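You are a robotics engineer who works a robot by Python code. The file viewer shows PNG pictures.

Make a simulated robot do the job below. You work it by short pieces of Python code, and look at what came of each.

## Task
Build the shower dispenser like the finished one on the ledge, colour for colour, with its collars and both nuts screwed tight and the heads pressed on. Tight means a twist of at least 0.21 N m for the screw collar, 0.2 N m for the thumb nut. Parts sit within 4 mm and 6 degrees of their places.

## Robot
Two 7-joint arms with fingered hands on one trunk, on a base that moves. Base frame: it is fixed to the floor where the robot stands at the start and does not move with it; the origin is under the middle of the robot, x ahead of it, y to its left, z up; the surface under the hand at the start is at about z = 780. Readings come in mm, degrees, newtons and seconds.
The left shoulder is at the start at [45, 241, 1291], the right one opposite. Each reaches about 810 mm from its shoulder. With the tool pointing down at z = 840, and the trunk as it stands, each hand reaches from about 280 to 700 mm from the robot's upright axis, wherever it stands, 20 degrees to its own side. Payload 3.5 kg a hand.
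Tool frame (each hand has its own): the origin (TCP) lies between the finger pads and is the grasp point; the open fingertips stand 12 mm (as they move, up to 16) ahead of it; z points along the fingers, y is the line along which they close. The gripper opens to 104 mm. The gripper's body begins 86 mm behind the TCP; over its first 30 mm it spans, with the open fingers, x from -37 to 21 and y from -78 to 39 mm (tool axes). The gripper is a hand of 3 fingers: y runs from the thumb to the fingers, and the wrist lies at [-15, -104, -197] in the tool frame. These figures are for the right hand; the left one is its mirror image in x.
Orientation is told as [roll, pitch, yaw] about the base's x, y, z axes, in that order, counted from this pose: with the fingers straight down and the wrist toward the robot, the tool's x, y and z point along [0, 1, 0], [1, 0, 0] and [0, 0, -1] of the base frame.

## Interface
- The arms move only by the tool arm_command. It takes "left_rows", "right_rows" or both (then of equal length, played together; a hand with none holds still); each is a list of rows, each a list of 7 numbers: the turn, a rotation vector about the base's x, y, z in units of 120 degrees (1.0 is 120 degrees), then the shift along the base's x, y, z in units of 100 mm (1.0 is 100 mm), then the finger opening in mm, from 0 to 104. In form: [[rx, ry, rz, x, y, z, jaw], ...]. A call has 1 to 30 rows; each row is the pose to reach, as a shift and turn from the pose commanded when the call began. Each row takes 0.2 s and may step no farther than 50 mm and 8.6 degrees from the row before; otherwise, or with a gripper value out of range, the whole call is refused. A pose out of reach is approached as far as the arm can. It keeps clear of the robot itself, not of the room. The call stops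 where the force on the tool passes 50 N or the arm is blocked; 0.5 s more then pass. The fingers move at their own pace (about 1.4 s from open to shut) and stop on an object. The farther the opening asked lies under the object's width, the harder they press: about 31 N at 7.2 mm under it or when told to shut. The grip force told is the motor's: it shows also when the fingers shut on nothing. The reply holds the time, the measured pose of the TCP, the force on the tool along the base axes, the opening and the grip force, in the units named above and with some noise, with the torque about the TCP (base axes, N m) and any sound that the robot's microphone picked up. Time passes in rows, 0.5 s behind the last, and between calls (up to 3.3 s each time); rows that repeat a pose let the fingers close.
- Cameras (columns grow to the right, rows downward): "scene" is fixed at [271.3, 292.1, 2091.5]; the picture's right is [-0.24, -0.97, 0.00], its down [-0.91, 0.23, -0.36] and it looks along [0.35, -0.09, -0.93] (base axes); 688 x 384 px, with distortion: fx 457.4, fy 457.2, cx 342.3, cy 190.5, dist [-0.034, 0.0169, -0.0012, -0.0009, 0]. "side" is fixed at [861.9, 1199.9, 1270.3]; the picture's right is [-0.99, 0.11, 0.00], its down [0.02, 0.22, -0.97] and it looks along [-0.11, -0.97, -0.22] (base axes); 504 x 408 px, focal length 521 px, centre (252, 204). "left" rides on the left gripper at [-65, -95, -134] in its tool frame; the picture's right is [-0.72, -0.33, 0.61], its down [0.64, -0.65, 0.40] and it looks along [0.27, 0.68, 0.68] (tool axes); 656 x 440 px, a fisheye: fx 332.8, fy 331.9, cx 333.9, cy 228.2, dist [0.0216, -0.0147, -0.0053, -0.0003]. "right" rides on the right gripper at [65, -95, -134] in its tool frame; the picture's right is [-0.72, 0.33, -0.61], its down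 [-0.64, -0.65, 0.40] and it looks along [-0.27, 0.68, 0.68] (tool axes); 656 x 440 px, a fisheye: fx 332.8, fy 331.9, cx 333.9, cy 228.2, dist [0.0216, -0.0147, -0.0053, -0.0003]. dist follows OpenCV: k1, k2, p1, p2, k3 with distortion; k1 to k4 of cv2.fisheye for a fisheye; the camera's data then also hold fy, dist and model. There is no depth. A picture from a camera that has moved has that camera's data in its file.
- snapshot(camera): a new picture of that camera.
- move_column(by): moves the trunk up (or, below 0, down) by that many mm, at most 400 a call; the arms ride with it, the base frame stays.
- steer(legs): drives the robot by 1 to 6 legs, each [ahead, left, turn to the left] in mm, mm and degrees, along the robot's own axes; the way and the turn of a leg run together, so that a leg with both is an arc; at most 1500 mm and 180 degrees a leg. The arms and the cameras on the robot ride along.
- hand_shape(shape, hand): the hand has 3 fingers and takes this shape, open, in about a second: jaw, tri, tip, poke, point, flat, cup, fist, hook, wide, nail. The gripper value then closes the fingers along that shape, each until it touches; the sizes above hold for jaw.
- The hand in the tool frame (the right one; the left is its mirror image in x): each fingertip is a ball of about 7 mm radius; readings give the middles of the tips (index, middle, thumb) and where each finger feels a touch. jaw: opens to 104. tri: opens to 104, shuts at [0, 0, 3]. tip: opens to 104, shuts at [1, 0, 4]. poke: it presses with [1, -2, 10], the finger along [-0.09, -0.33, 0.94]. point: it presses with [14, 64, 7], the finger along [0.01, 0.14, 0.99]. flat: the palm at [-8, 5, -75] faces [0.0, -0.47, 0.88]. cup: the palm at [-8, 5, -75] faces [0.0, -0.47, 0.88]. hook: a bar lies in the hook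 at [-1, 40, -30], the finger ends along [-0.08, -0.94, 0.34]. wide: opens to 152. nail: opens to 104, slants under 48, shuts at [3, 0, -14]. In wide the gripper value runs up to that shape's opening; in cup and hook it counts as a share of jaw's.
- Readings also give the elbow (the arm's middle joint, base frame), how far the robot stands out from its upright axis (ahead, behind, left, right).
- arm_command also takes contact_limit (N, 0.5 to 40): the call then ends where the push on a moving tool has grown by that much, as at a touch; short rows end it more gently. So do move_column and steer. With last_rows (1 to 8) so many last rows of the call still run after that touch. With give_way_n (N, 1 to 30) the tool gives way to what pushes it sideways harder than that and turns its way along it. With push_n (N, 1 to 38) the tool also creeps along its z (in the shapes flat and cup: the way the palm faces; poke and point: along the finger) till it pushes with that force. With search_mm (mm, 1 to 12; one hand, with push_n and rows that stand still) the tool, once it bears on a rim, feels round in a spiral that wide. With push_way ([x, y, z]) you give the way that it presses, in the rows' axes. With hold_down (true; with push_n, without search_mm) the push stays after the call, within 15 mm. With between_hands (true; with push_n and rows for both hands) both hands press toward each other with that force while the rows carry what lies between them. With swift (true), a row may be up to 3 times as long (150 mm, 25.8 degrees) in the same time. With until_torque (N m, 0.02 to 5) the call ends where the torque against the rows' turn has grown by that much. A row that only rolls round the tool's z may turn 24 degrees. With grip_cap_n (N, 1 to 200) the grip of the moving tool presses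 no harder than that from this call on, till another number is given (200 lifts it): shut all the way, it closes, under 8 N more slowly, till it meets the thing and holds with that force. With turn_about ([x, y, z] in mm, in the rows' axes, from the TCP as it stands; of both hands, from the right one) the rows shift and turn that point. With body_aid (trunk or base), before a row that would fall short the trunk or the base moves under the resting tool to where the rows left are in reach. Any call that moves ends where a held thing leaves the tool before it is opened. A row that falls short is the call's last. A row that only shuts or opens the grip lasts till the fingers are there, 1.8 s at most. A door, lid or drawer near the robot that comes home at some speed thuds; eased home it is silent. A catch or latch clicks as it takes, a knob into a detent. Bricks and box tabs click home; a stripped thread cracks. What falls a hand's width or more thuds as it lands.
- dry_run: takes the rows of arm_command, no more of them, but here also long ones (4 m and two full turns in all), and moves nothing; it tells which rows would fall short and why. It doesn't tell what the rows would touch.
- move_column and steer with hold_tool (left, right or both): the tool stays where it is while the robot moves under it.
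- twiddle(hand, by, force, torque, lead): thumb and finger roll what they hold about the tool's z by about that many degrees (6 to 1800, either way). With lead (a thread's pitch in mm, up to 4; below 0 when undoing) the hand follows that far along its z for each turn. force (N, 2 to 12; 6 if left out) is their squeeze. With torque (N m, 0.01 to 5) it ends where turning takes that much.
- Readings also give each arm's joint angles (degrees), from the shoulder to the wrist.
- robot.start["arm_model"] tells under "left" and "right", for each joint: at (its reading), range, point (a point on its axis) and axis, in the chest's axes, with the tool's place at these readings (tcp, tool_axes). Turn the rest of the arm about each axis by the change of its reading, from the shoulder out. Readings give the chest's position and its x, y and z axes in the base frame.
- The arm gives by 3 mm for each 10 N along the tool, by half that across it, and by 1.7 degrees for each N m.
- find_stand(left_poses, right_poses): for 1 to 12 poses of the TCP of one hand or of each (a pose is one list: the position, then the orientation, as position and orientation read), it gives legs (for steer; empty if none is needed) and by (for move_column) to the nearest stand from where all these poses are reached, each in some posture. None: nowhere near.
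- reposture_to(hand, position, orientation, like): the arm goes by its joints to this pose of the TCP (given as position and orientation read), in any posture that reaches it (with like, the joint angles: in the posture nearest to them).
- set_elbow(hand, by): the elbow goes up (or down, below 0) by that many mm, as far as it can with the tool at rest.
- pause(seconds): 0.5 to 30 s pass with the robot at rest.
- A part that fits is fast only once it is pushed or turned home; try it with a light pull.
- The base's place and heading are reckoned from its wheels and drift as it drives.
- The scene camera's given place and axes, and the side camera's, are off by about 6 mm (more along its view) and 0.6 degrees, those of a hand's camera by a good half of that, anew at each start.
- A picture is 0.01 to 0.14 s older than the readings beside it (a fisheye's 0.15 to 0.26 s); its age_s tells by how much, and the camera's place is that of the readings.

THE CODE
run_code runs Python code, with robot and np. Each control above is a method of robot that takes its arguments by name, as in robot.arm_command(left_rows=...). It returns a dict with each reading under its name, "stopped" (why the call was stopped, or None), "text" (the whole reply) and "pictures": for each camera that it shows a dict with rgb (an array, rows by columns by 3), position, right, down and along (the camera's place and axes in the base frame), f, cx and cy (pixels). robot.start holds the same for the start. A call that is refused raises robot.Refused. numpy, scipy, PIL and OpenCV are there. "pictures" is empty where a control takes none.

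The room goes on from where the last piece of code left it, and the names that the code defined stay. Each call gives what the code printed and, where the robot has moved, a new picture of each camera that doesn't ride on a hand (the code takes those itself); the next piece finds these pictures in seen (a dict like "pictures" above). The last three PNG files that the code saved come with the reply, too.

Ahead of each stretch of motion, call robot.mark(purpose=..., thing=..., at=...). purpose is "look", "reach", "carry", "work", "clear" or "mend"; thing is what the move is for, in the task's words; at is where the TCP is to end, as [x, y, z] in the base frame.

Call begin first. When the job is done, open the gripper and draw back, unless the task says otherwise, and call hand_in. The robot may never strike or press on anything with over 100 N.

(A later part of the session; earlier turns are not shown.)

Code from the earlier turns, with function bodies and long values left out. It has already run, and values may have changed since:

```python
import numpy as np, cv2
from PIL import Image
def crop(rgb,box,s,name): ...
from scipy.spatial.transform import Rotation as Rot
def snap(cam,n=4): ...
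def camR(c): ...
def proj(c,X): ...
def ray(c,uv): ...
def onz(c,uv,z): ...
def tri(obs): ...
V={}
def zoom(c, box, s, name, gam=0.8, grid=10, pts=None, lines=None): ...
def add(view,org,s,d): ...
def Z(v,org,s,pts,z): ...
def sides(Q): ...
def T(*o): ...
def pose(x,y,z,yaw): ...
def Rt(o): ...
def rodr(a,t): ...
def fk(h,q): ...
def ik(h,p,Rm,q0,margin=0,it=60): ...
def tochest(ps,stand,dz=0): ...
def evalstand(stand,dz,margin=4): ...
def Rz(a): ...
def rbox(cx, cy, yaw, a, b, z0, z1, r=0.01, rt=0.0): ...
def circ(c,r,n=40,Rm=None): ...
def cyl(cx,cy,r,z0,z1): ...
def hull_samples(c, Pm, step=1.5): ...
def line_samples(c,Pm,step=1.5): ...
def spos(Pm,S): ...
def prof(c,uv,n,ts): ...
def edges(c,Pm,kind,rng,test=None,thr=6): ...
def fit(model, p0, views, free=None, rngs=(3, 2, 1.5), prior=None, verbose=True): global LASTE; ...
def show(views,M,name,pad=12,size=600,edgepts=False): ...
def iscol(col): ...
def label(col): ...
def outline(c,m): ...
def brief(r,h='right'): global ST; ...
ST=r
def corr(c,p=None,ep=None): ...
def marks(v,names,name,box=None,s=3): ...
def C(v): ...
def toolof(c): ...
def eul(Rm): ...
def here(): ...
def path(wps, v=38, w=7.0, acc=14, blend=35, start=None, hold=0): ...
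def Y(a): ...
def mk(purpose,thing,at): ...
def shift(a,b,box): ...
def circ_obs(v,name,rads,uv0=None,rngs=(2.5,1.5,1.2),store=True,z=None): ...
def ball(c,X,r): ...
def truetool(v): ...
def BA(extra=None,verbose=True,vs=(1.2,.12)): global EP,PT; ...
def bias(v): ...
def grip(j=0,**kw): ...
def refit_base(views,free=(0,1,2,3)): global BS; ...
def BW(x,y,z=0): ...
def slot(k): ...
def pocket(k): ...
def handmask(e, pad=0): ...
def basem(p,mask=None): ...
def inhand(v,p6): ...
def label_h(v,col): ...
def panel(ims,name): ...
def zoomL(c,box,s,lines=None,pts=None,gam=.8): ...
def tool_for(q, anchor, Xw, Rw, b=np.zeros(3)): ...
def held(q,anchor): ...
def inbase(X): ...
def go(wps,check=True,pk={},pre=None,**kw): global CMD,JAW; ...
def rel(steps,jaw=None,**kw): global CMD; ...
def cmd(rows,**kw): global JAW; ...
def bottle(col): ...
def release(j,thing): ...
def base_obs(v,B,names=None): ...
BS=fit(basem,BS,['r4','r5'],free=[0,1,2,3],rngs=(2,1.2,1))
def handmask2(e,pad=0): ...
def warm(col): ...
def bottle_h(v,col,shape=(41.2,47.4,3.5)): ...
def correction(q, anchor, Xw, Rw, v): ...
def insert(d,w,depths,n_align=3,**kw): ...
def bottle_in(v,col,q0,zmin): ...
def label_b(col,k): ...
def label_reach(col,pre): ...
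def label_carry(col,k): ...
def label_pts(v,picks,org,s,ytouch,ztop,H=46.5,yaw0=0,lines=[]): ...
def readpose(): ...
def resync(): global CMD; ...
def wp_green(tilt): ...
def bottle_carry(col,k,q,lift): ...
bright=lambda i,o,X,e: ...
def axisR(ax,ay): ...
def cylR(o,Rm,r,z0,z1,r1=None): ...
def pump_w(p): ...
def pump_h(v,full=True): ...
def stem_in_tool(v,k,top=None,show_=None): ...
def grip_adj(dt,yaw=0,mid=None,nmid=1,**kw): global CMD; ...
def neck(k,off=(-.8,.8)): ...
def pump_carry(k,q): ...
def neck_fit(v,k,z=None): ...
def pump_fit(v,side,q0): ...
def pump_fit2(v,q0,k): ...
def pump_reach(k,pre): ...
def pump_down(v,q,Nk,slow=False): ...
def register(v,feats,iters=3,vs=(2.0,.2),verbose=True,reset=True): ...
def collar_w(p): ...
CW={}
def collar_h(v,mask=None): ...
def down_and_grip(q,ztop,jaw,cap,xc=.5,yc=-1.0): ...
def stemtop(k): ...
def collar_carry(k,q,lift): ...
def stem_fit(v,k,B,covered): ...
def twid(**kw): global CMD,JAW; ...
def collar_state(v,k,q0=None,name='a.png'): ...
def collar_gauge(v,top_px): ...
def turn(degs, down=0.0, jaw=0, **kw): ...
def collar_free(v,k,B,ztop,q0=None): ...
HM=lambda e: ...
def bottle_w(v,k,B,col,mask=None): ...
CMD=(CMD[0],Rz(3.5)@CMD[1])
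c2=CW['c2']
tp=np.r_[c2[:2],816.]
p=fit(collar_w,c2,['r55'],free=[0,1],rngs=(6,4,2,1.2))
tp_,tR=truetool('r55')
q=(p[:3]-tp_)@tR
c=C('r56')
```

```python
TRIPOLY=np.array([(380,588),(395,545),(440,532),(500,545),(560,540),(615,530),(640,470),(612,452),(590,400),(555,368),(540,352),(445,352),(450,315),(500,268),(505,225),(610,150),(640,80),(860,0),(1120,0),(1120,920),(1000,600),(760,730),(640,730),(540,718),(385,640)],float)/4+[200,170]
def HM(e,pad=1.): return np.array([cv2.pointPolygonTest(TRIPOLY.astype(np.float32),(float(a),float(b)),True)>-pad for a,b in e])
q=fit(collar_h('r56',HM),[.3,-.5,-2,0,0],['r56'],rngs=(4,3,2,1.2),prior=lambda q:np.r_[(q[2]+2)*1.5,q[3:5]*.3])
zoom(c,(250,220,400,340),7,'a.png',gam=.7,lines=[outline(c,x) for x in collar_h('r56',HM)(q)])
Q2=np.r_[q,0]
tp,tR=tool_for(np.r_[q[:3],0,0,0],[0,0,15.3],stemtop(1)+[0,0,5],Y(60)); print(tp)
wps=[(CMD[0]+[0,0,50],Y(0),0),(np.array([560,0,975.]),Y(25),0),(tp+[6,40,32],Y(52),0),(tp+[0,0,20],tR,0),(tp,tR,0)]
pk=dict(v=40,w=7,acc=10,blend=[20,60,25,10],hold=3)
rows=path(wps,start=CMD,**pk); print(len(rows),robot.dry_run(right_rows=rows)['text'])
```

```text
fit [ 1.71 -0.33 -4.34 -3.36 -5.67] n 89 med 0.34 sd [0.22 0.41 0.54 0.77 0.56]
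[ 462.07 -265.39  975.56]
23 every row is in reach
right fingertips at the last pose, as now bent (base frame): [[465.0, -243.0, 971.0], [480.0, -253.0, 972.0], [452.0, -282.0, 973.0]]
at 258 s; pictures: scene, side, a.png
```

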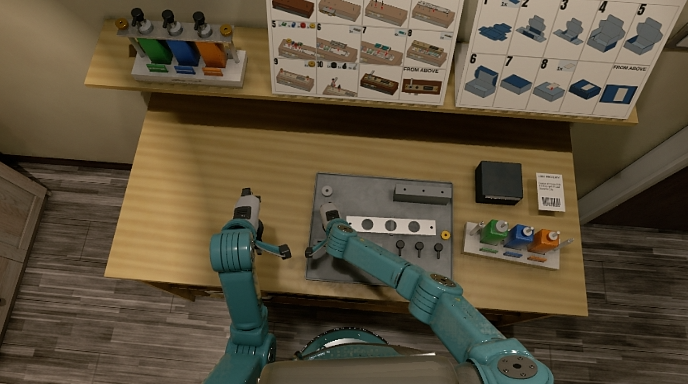

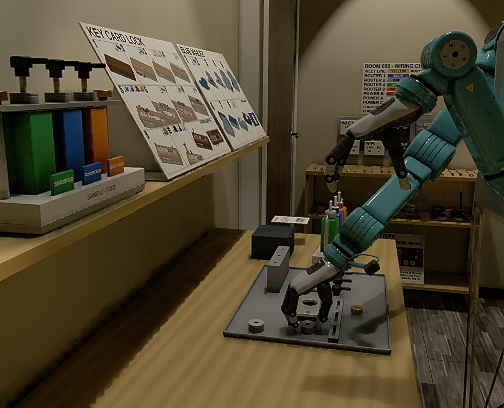

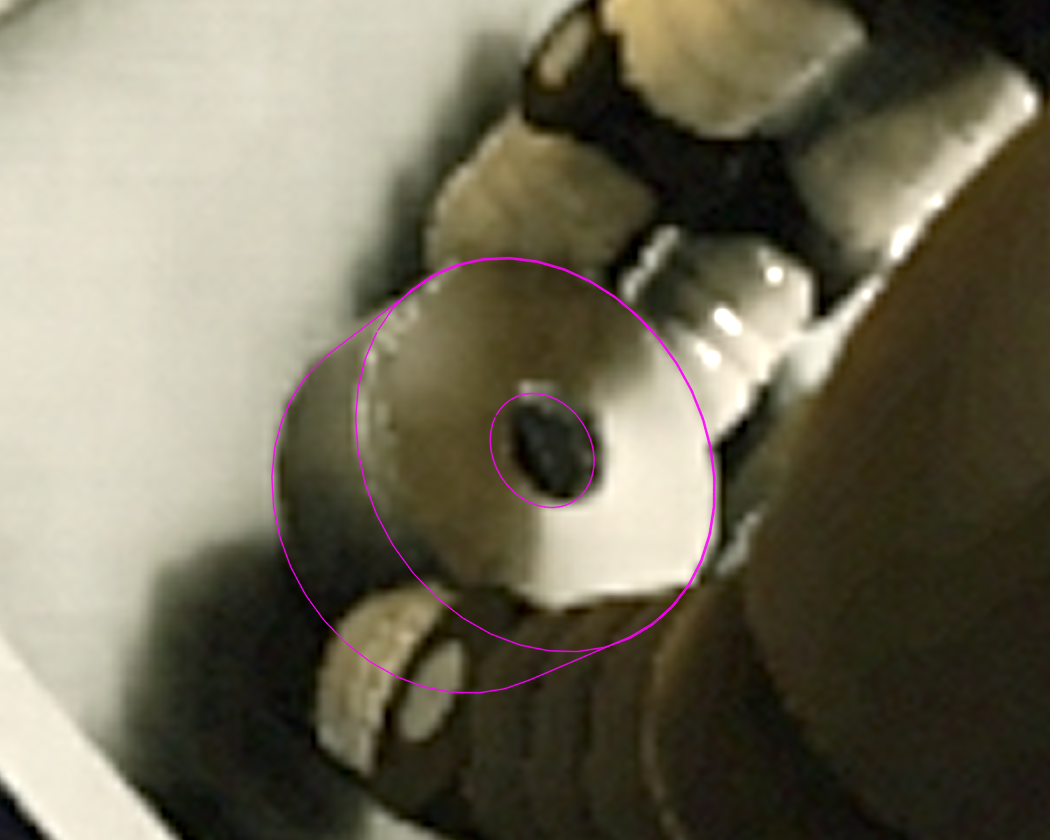

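```python
tp,tR=tool_for(np.r_[.3,-.5,-2.5,0,0,0],[0,0,15.3],stemtop(1)+[0,0,5],Y(60))
wps=[(CMD[0]+[0,0,50],Y(0),0),(np.array([560,0,975.]),Y(25),0),(tp+[6,40,30],Y(52),0),(tp+[0,0,18],tR,0),(tp,tR,0)]
mk('carry','screw collar',tp-[0,0,43])
r=go(wps,pk=pk)
V['r57']=snap('right'); c=C('r57')
Image.fromarray(np.clip(c['rgb'],0,255).astype(np.uint8)).resize((1312,880),Image.BICUBIC).save('b.png')
zoom(c,(220,200,400,370),6,'a.png',gam=.7,lines=[outline(c,x) for x in collar_h('r57',HM)(np.array([.3,-.5,-2.5,0,0]))]+[circ(stemtop(1),4)])
```

```text
t 263.1 stop None | pos [463.2, -264.8, 975.9] ori [0.0, 0.3, 59.4] F [0.4, 0.0, 0.0] M [-0.01, 0.04, -0.02] gap 23.9 grip 12.1
   right_mean force: [0.31, 0.0, -0.31] | right_fingertips: [[9.1, 18.4, 3.1], [-9.4, 18.5, 4.1], [-1.2, -20.3, 3.4]] | right_touch: [[7.2, 14.4, 3.6], [-6.0, 15.0, 3.6], [-1.4, -14.9, 2.7]] | right_joint angles: [33.7, 75.1, -53.2, 63.7, 127.6, -65.7, -97.9] | right joints allow a turn about the tool's z of: [40.0, -90.0] | chest position: [165.9, 291.5, 1364.5]
   at [ 461.26 -265.2   977.32] [ 0.05  0.26 59.45] err [ 0.33 -0.66 -0.08] 23 rows
at 263 s; pictures: scene, side, b.png, a.png
```

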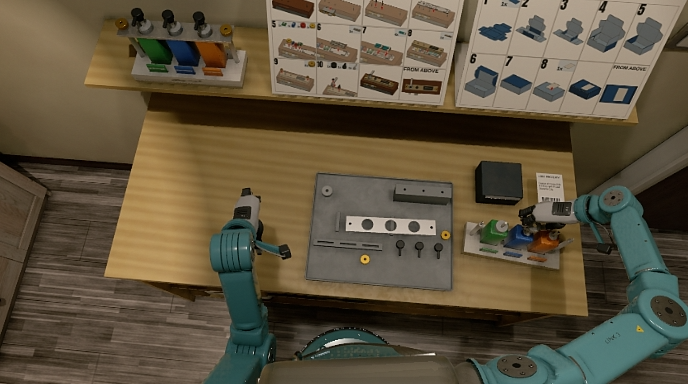

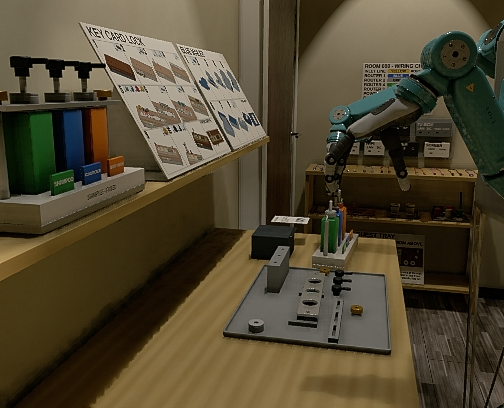

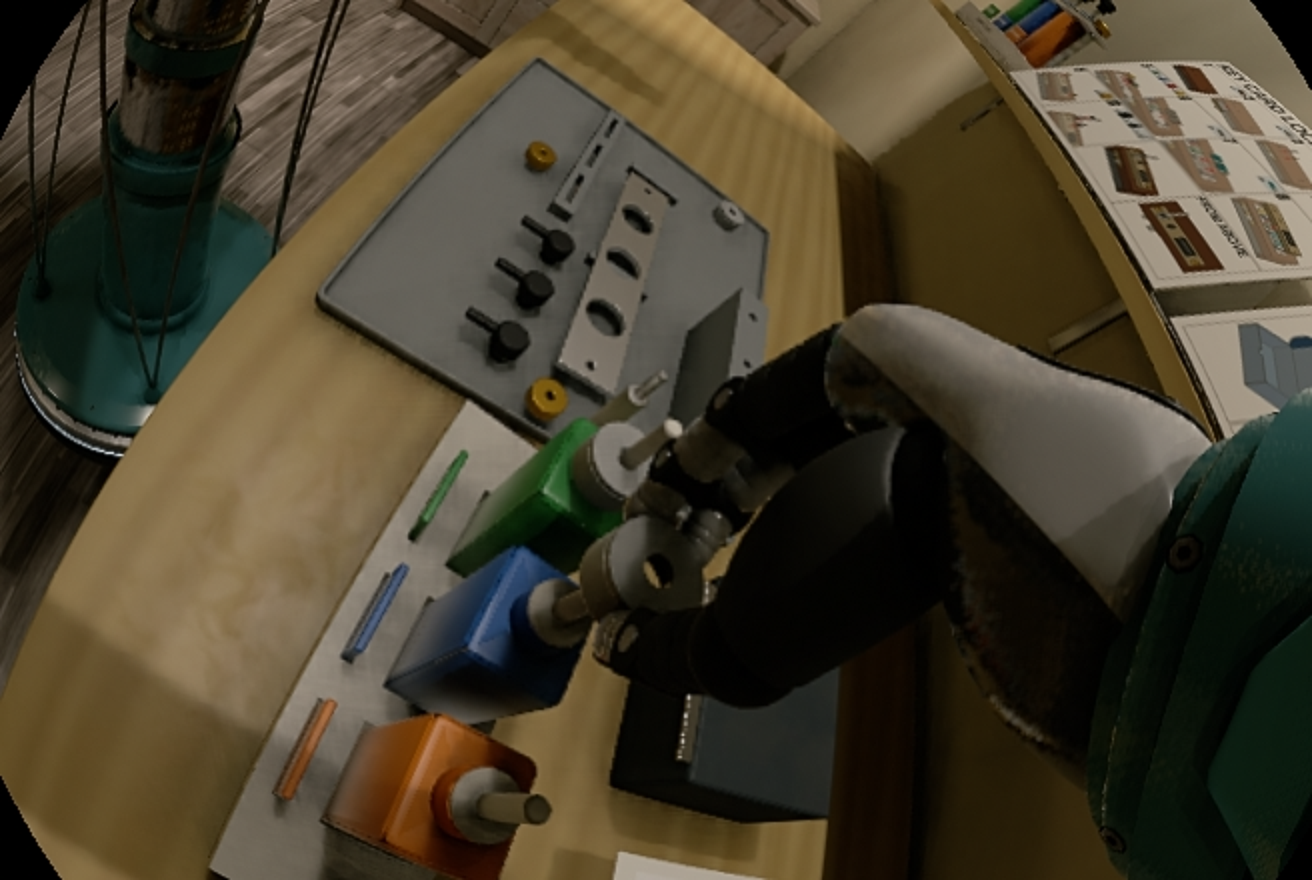

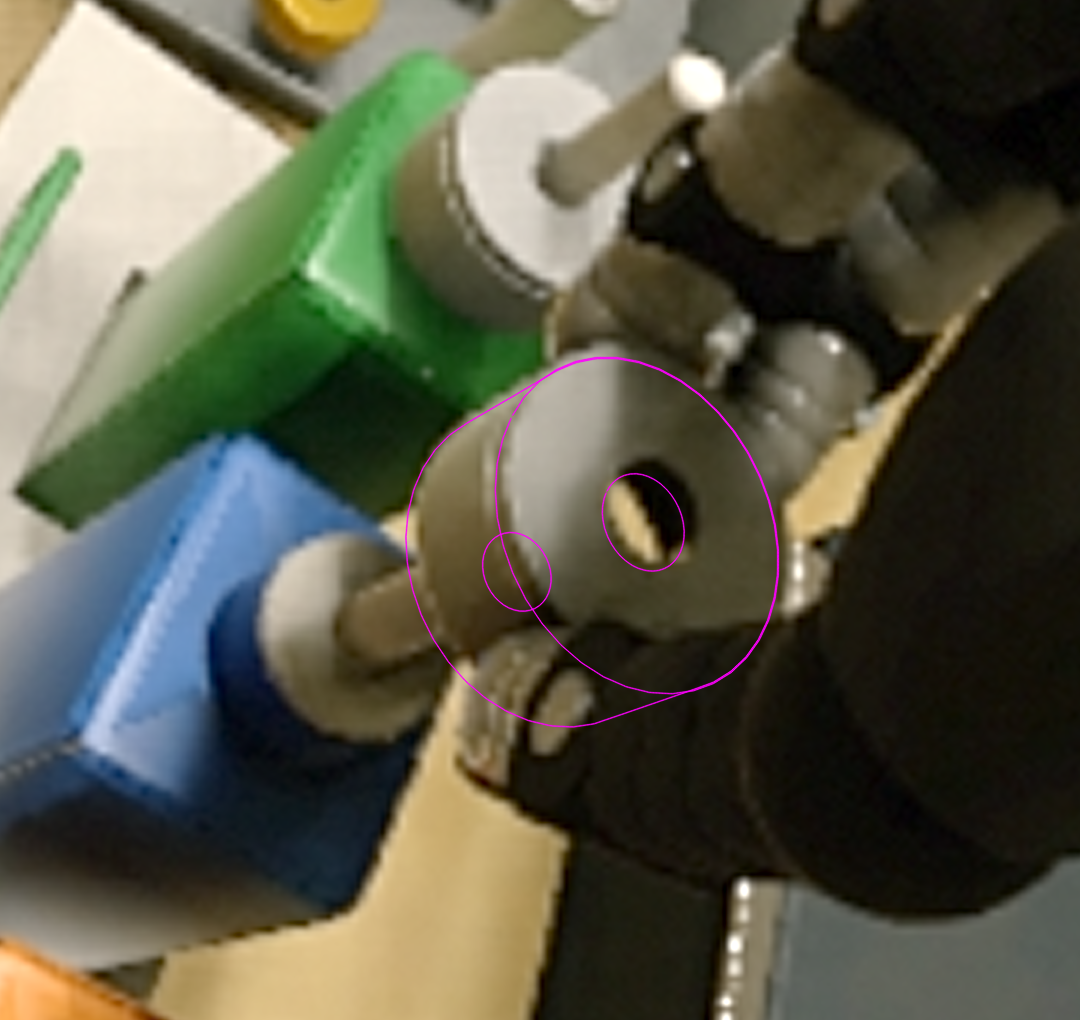

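```python
B=fit(basem,BS,['r57'],free=[0,1,2,3],rngs=(3,2,1.2,1))
TRIPOLY=np.array([(455,700),(470,660),(530,625),(600,620),(680,640),(770,620),(820,600),(1080,400),(1080,1020),(760,1020),(760,880),(570,860),(460,775)],float)/6+[220,200]
mask2=lambda e:HM(e,1)
for z0 in (-2.5,-3.5):
    q=fit(collar_h('r57',mask2),[.3,.8,z0,0,0],['r57'],free=[0,1,3,4],rngs=(3,2,1.2),prior=lambda q:q[3:5]*.3)
q=fit(collar_h('r57',mask2),q,['r57'],rngs=(2,1.2),prior=lambda q:np.r_[(q[2]+3)*1,q[3:5]*.3])
Mc=collar_h('r57',mask2)(q)
S,Ms=stem_fit('r57',1,B,Mc[2]); print(S,stemtop(1))
zoom(c,(240,230,380,340),8,'a.png',gam=.6,lines=[outline(c,x) for x in Mc+Ms])
tp_,tR=truetool('r57'); print('stem top in tool',(S-tp_)@tR)
rows=[[0,0,-a/120,0,0,-.42,0] for a in np.arange(0,241,20)]
print(robot.dry_run(right_rows=rows)['text'])
```

```text
fit [ 460.15 -264.18  -24.97  816.27   68.16   44.19   50.19  -42.04    6.07   47.09  -10.92   90.34  270.59  119.12] n 493 med 0.15 sd [0.06 0.09 0.02 0.21]
fit [ 0.01  1.52 -2.5   0.58 -0.55] n 126 med 0.27 sd [0.06 0.07 0.37 0.38]
fit [ 0.37  0.8  -3.5   0.95 -0.74] n 134 med 0.32 sd [0.06 0.07 0.41 0.39]
fit [ 0.3   0.92 -3.33  0.77 -0.63] n 135 med 0.33 sd [0.21 0.41 0.55 0.45 0.39]
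fit [ 459.6  -264.27    4.15   11.5 ] n 62 med 0.14 sd [0.12 0.07 0.08 0.09]
[ 459.6  -264.27  960.77] [ 460.42 -264.83  959.6 ]
stem top in tool [ 1.89  0.03 16.54]
every row is in reach
right fingertips at the last pose, as now bent (base frame): [[442.0, -273.0, 931.0], [444.0, -255.0, 931.0], [482.0, -264.0, 932.0]]
at 263 s; pictures: scene, side, a.png
```

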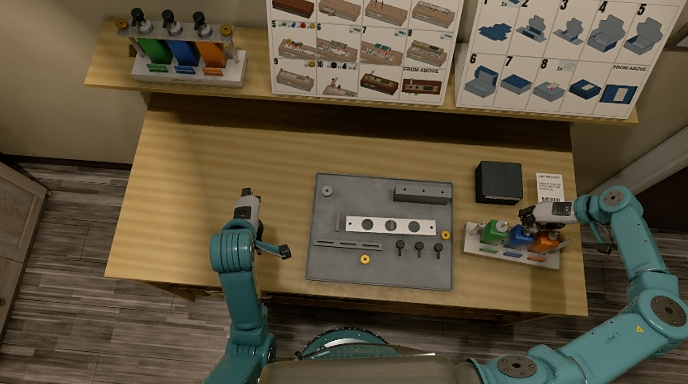

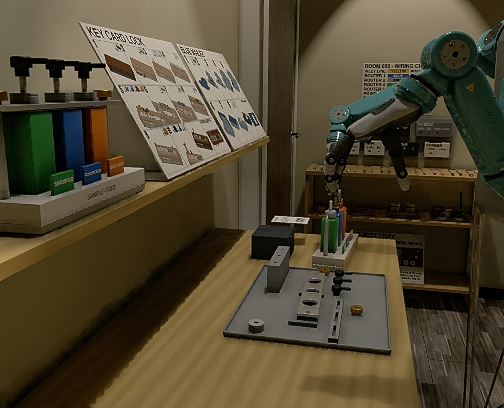

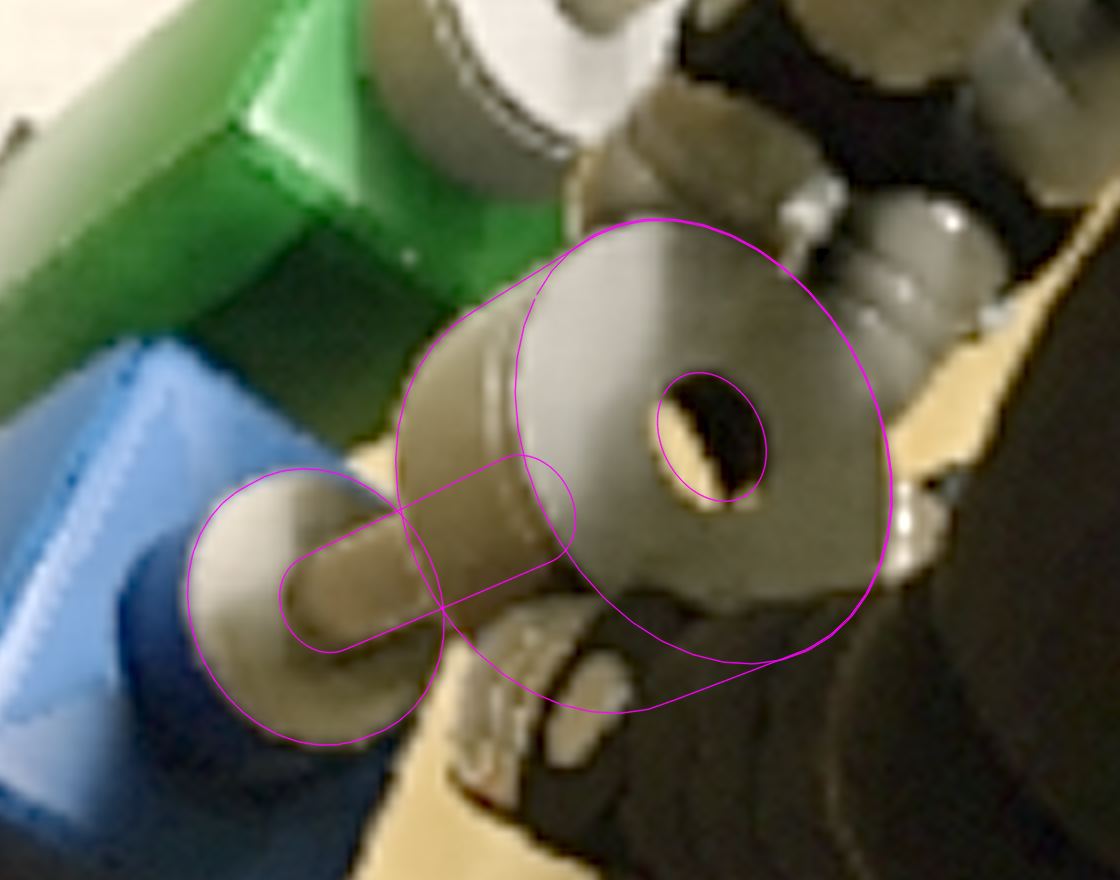

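```python
d=tR@np.array([1.4,-.45,0]); w=tR@np.array([-.5,.4,0])+np.degrees(Rot.from_matrix(Y(eul(tR)[2])@tR.T).as_rotvec()); print(d,w)
d[2]=-2
r=insert(d,w,[4,8,12,15,18,21,25,29,33,36,38,40,42,44],n_align=2,contact_limit=2)
V['r58']=snap('right'); c=C('r58')
zoom(c,(220,200,400,370),6,'a.png',gam=.7,lines=[outline(c,x) for x in collar_h('r58',mask2)(q)]+[circ(S,4)])
```

```text
[-1.43  0.32  0.  ] [ 0.83 -0.08 -0.  ]
t 267.0 stop stopped in row 16 (right hand): the force on the tool changed by as much as was asked; the commanded pose now lies on the row's line, as far along as the tool got | pos [459.7, -263.4, 935.4] ori [0.2, -0.5, 59.4] F [-0.2, -0.7, 0.9] M [0.03, -0.01, 0.04] gap 25.1 grip 12.2
   right_fingertips: [[9.1, 17.8, 3.7], [-9.1, 18.9, 3.0], [-1.2, -20.3, 3.4]] | right_touch: [[7.2, 13.4, 4.1], [-6.0, 13.1, 2.4], [-0.9, -13.9, 3.1]] | right_joint angles: [33.6, 69.2, -56.0, 55.0, 129.5, -65.2, -104.4] | right joints allow a turn about the tool's z of: [50.0, -40.0] | chest position: [165.0, 289.6, 1367.1]
   at [ 459.97 -264.33  934.38] [ 0.27 -0.59 59.4 ]
at 267 s; pictures: scene, side, a.png
```

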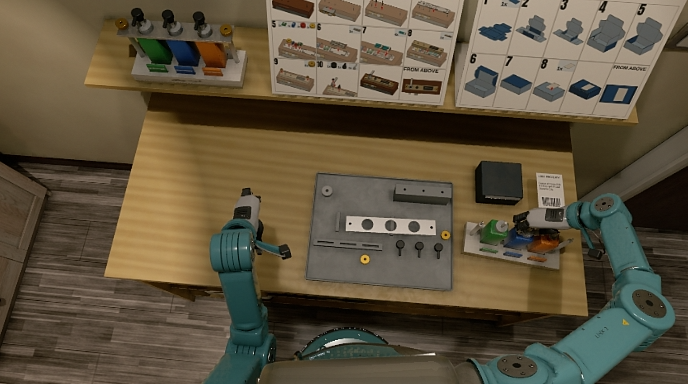

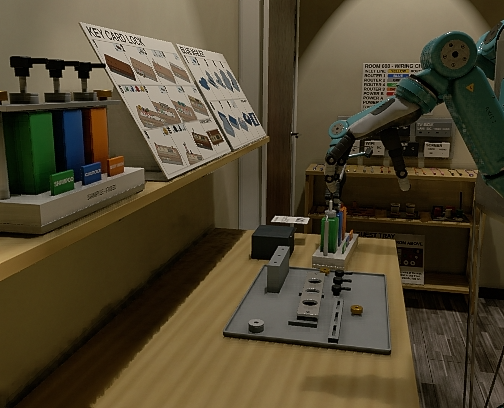

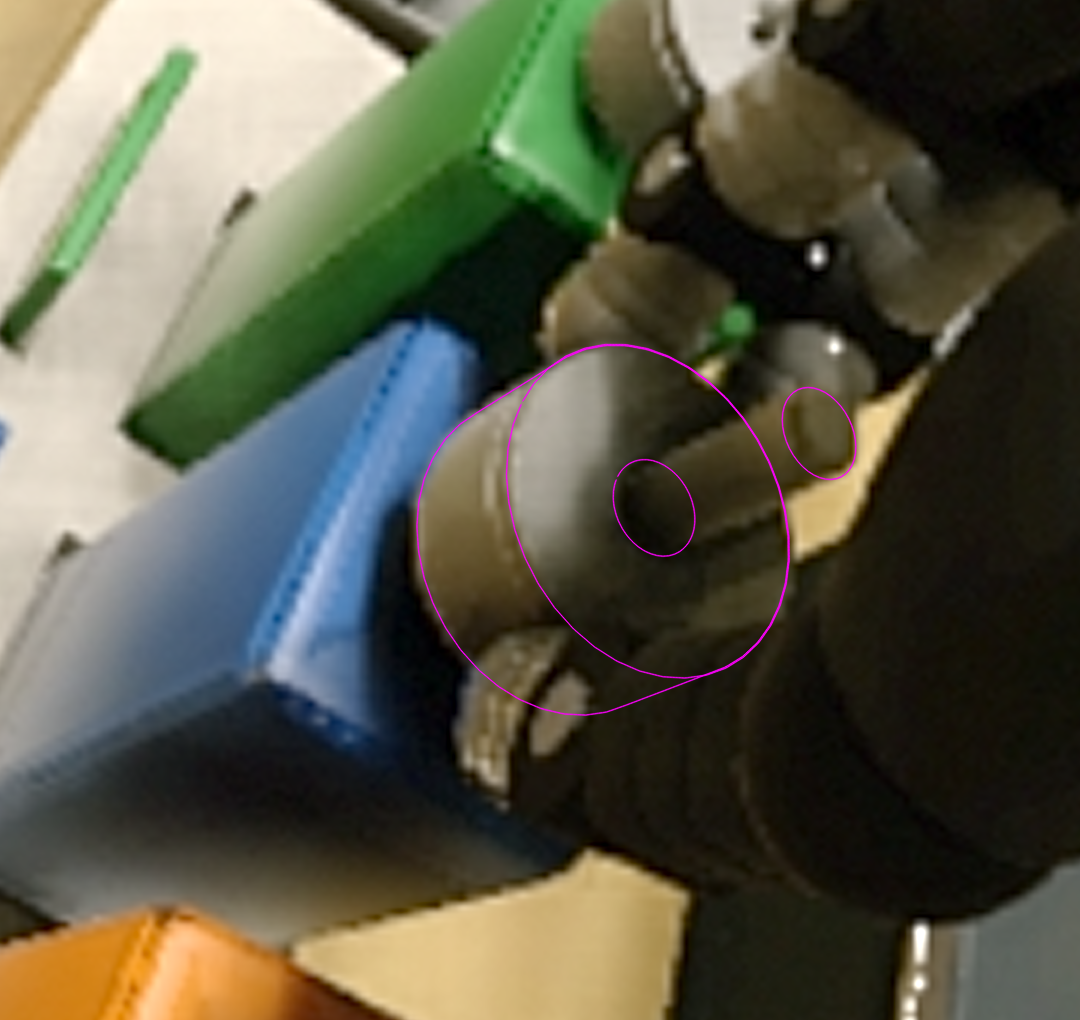

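```python
def ramp(total,step=12.,acc=4.):
    n=1
    while True:
        st=np.minimum(np.minimum((np.arange(n)+.7)*acc,(np.arange(n)[::-1]+.7)*acc),step)
        if st.sum()>=abs(total): break
        n+=1
    return np.cumsum(st)*total/st.sum()
def roll(degs,jaw=0,dz=None,**kw):
    global CMD
    Rm=Rt(ST['right_orientation']) if CMD is None else CMD[1]; z=Rm[:,2]; CMD=None
    rows=[[float(a) for a in (*(z*d/120),*(z*(0 if dz is None else dz[i])/100),jaw if np.ndim(jaw)==0 else jaw[i])] for i,d in enumerate(degs)]
    return cmd(rows,**kw)
mk('work','screw collar',np.array(ST['right_position'])-[0,0,2])
r=roll(ramp(200,12),push_n=3,until_torque=.16)
V['r59']=snap('right'); c=C('r59')
zoom(c,(220,200,400,370),6,'a.png',gam=.7,lines=[outline(c,x) for x in collar_h('r59',mask2)(q)]+[circ(S,4)])
```

```text
t 271.5 stop None | pos [460.2, -263.3, 929.9] ori [-0.4, 0.3, -140.6] F [0.6, -0.1, 2.9] M [0.08, -0.05, 0.02] gap 24.3 grip 11.8
   right_fingertips: [[8.1, 17.5, 3.4], [-9.0, 19.7, 3.5], [-1.2, -20.3, 3.4]] | right_touch: [[6.5, 14.1, 4.6], [-6.1, 15.3, 3.6], [-1.0, -15.0, 3.3]] | right_joint angles: [34.6, 51.5, -44.5, 73.0, 40.3, -107.5, 144.8] | right joints allow a turn about the tool's z of: [70.0, -130.0] | chest position: [165.0, 289.6, 1367.1]
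at 271 s; pictures: scene, side, a.png
```

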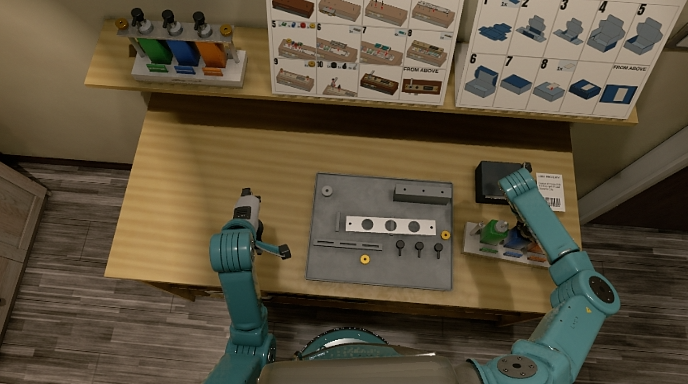

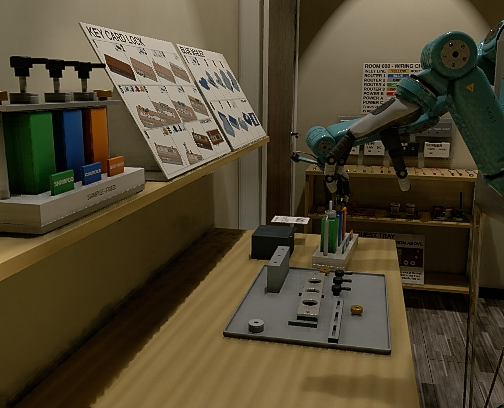

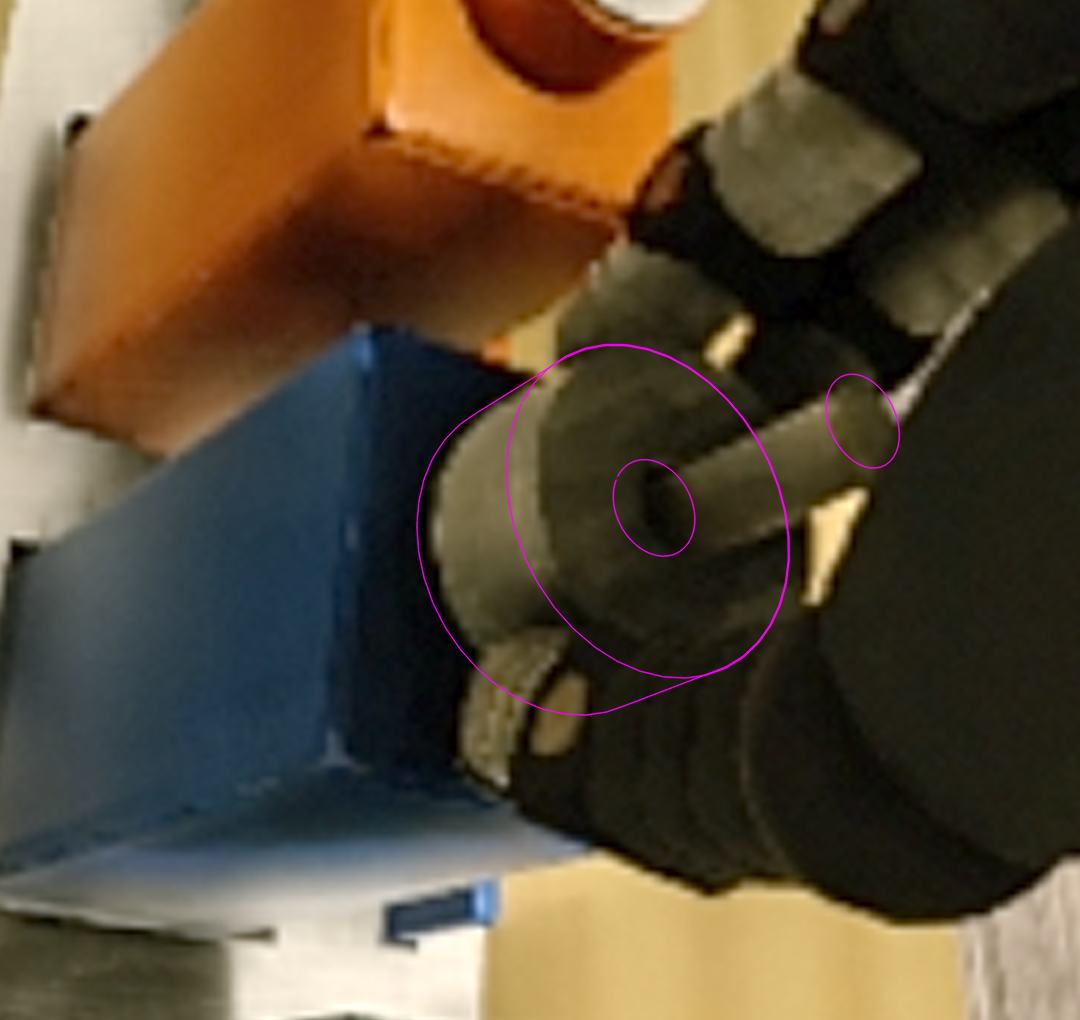

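```python
def regrip(back,up=0.,jaw=40,cap=12,d=(0,0)):
    global CMD
    z=Rt(ST['right_orientation'])[:,2]; a=ramp(back,21,8); rows=[[0.,0,0,0,0,0,jaw]]
    rows+=[[*(-z*x/120),*(-z*up*x/back/100+np.r_[d,0]*x/back/100),jaw] for x in a]; rows+=[rows[-1][:6]+[0.]]
    CMD=None; return cmd([[float(x) for x in r] for r in rows],grip_cap_n=cap)
r=regrip(200,up=2.5)
V['r60']=snap('right'); c=C('r60')
zoom(c,(220,200,400,370),6,'a.png',gam=.6,lines=[outline(c,x) for x in collar_h('r60',mask2)(q)]+[circ(S,4)])
```

```text
t 277.8 stop None | pos [461.2, -264.1, 932.2] ori [0.5, -0.5, 59.2] F [0.7, 0.3, -0.6] M [-0.04, 0.02, 0.03] gap 26.0 grip 8.1
   right_fingertips: [[9.7, 16.8, 4.3], [-9.6, 18.2, 4.2], [0.5, -23.3, 3.3]] | right_touch: [[5.2, 12.6, 4.4], [-6.9, 13.1, 4.1], [0.6, -18.1, 2.8]] | right_joint angles: [31.2, 67.9, -51.5, 54.0, 126.8, -66.4, -103.8] | right joints allow a turn about the tool's z of: [50.0, -40.0] | chest position: [165.1, 289.5, 1367.1]
at 278 s; pictures: scene, side, a.png
```

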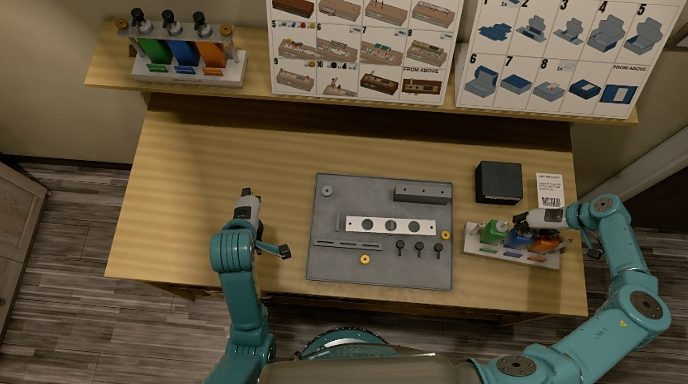

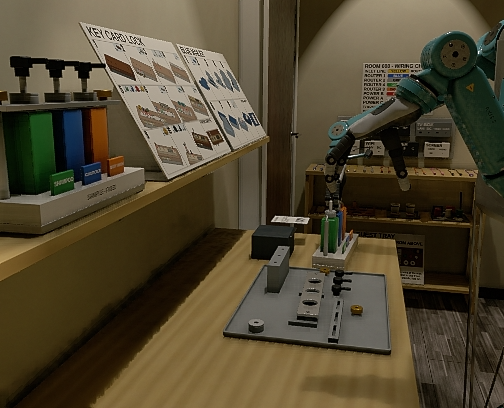

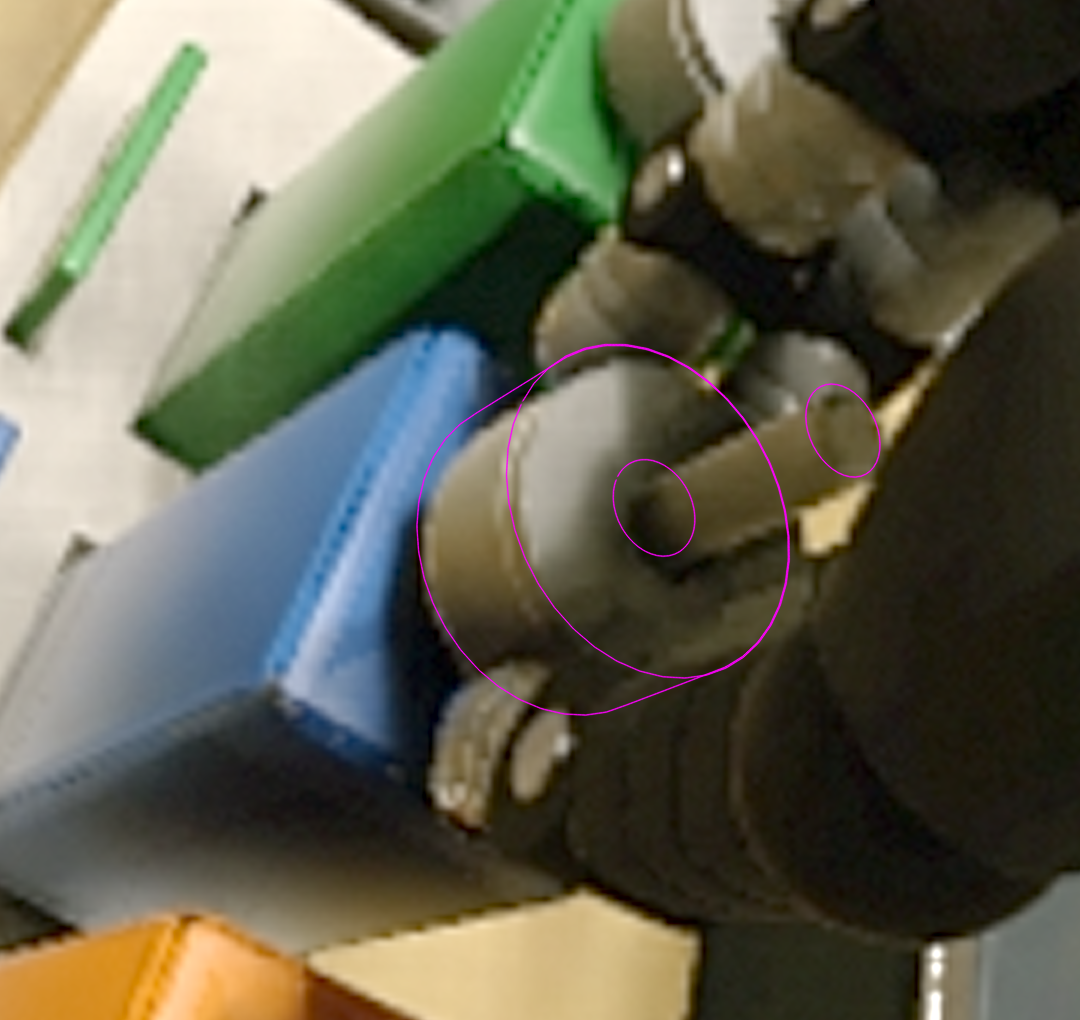

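```python
mk('work','screw collar',np.array(ST['right_position'])-[0,0,2])
r=roll(ramp(200,11),push_n=2,until_torque=.16)
V['r61']=snap('right'); c=C('r61')
zoom(c,(220,200,400,370),6,'a.png',gam=.6,lines=[outline(c,x) for x in collar_h('r61',mask2)(q)]+[circ(S,4)])
```

```text
t 282.5 stop None | pos [459.8, -262.6, 927.8] ori [-0.5, 0.5, -140.8] F [1.4, -0.7, 2.6] M [0.03, -0.05, 0.04] gap 24.6 grip 12.7
   right_fingertips: [[9.7, 16.8, 4.3], [-9.6, 18.2, 4.2], [0.0, -21.5, 2.0]] | right_touch: [[5.9, 13.2, 4.4], [-6.5, 14.1, 3.1], [0.1, -16.5, 1.9]] | right_joint angles: [31.6, 49.1, -38.2, 72.5, 35.5, -109.0, 142.3] | right joints allow a turn about the tool's z of: [60.0, -130.0] | chest position: [165.1, 289.6, 1367.1]
at 283 s; pictures: scene, side, a.png
```

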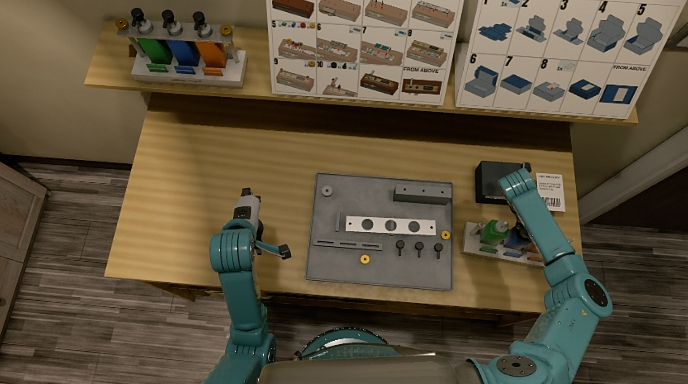

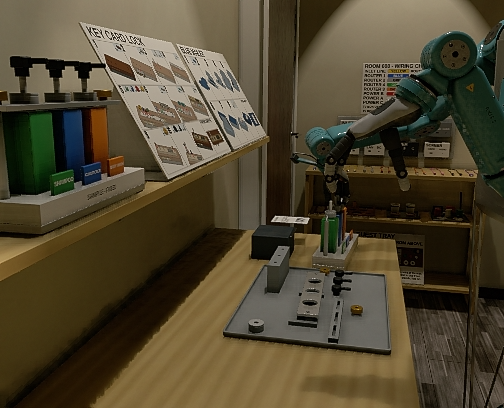

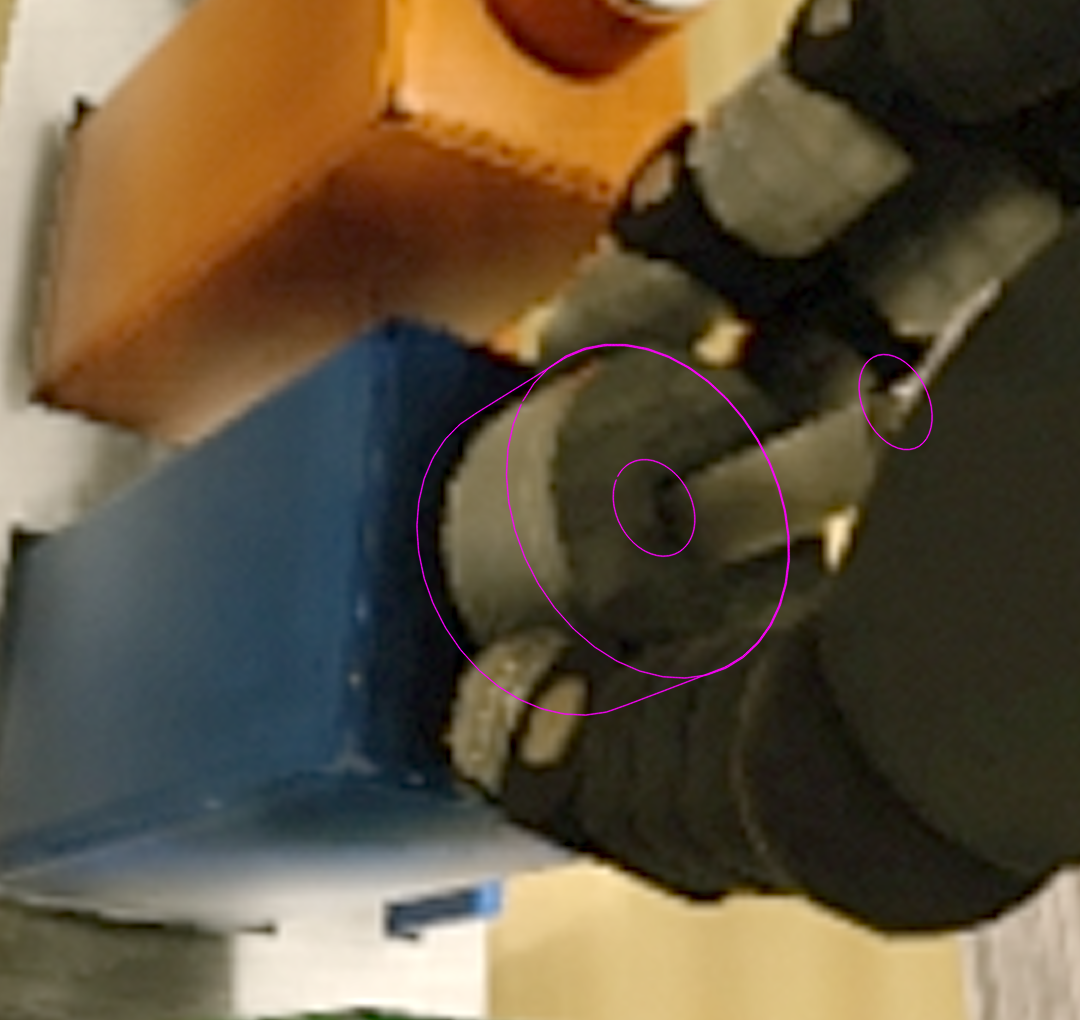

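```python
r=regrip(200,up=2.5,d=(-.3,0))
V['r62']=snap('right',2)
mk('work','screw collar',np.array(ST['right_position'])-[0,0,2])
r=roll(ramp(200,10),push_n=1.5,until_torque=.16)
V['r63']=snap('right',2)
panel([zoom(C(v),(220,200,400,370),4,None,gam=.6,lines=[outline(C(v),x) for x in collar_h(v,mask2)(q)]+[circ(S,4)]) for v in ('r62','r63')],'a.png')
```

```text
t 289.0 stop None | pos [460.2, -264.6, 930.3] ori [0.0, -0.8, 59.2] F [-0.2, 0.5, 0.7] M [0.05, -0.03, 0.01] gap 23.9 grip 12.6
   right_fingertips: [[8.4, 18.7, 4.4], [-8.8, 18.5, 4.6], [-0.9, -20.7, 2.9]] | right_touch: [[8.1, 12.8, 4.0], [-8.3, 13.9, 3.9], [-1.0, -15.8, 2.6]] | right_joint angles: [29.1, 67.7, -48.6, 54.4, 126.0, -66.3, -104.1] | right joints allow a turn about the tool's z of: [50.0, -40.0] | chest position: [165.2, 289.3, 1367.0]
t 294.0 stop None | pos [459.9, -263.4, 926.0] ori [-0.3, 0.9, -140.5] F [-0.1, -0.2, 0.3] M [0.04, -0.07, 0.01] gap 24.6 grip 11.9
   right_fingertips: [[8.9, 16.3, 3.7], [-8.8, 18.5, 4.6], [-0.3, -20.1, 3.6]] | right_touch: [[7.0, 12.3, 3.9], [-8.0, 15.7, 3.7], [-0.5, -15.0, 3.0]] | right_joint angles: [29.6, 48.2, -34.6, 73.2, 33.0, -109.5, 140.9] | right joints allow a turn about the tool's z of: [70.0, -130.0] | chest position: [165.0, 289.4, 1367.0]
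at 294 s; pictures: scene, side, a.png
```

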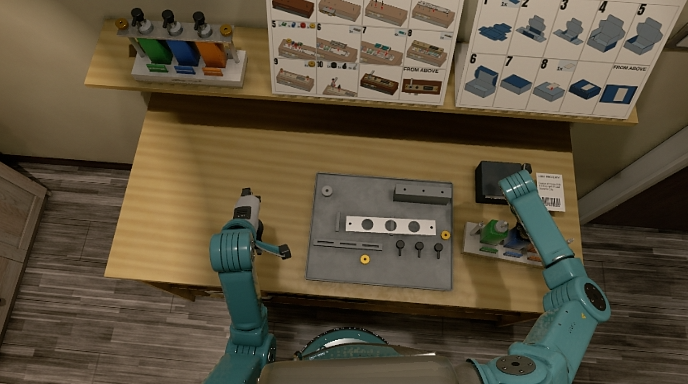

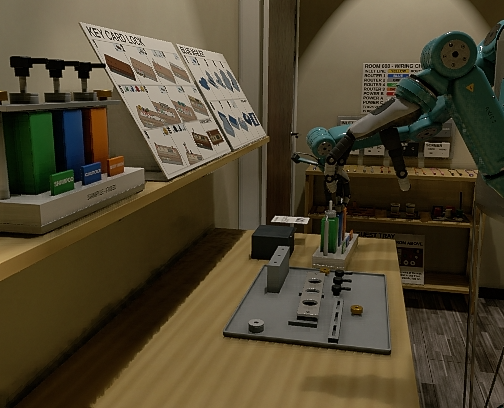

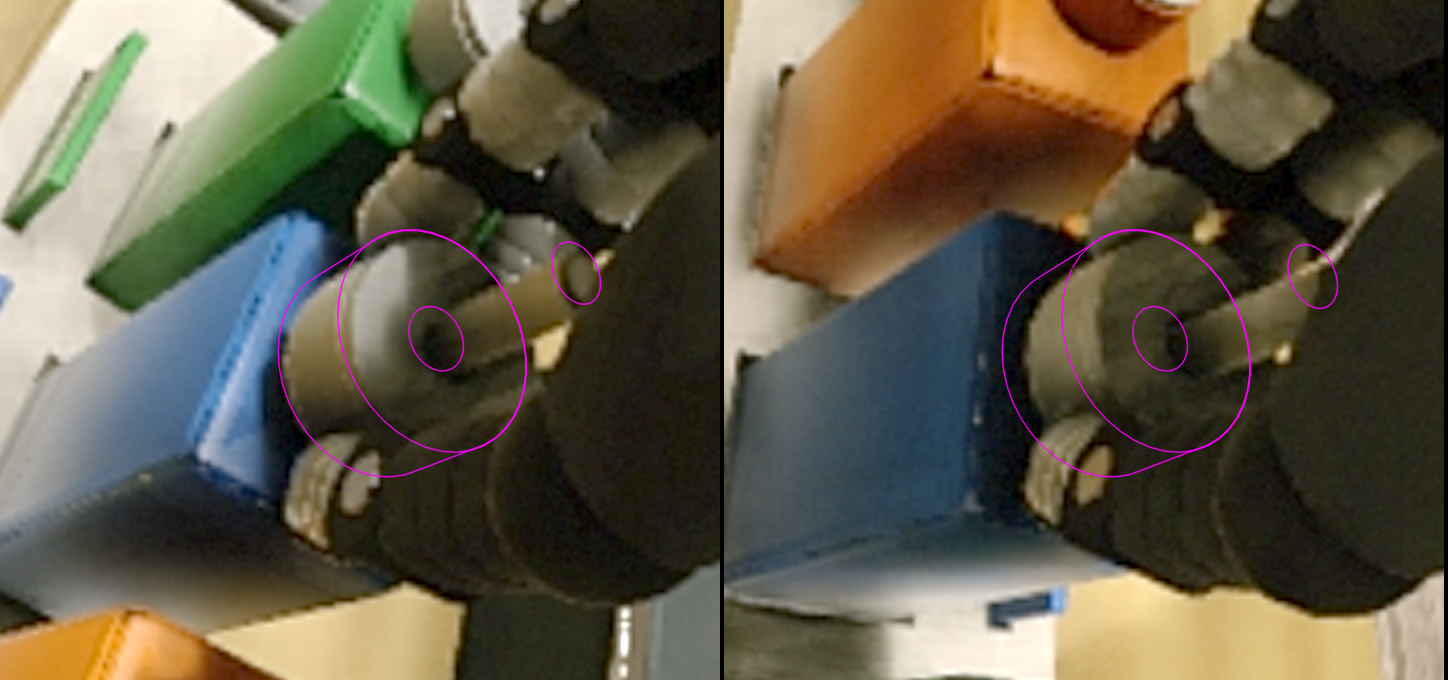

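```python
r=regrip(200,up=2.8)
V['r64']=snap('right',2)
mk('work','screw collar',np.array(ST['right_position'])-[0,0,1])
r=roll(ramp(200,8),push_n=1.5,until_torque=.14)
V['r65']=snap('right',2)
panel([zoom(C(v),(220,200,400,370),4,None,gam=.6,lines=[outline(C(v),x) for x in collar_h(v,mask2)(q)]+[circ(S,4)]) for v in ('r64','r65')],'a.png')
```

```text
t 300.6 stop None | pos [460.3, -262.8, 927.5] ori [0.1, -1.1, 59.4] F [-0.4, -0.1, 0.3] M [-0.01, 0.01, 0.03] gap 22.6 grip 8.6
   right_fingertips: [[8.1, 16.2, 4.9], [-8.8, 18.5, 4.6], [-0.3, -21.4, 3.4]] | right_touch: [[5.3, 12.7, 4.6], [-6.3, 14.6, 4.2], [-1.0, -16.3, 2.8]] | right_joint angles: [28.0, 66.5, -45.7, 53.2, 124.3, -67.6, -104.1] | right joints allow a turn about the tool's z of: [50.0, -30.0] | chest position: [165.0, 289.5, 1367.6]
t 304.8 stop stopped in row 18 (right hand): the torque grew by the amount asked; the commanded pose is now the measured one | pos [461.2, -262.9, 928.4] ori [1.0, 0.6, -67.6] F [1.2, -0.3, 0.7] M [-0.03, -0.04, 0.16] gap 21.0 grip 11.7
   right_fingertips: [[9.0, 15.5, 3.7], [-8.9, 17.6, 4.3], [-2.3, -20.9, 2.8]] | right_touch: [[5.7, 13.0, 4.2], [-6.5, 14.3, 3.9], [-1.2, -16.2, 3.2]] | right_joint angles: [10.2, 72.4, -41.4, 102.0, 23.6, -66.8, 105.2] | right joints allow a turn about the tool's z of: [140.0, -50.0] | chest position: [165.1, 289.5, 1367.6]
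at 305 s; pictures: scene, side, a.png
```

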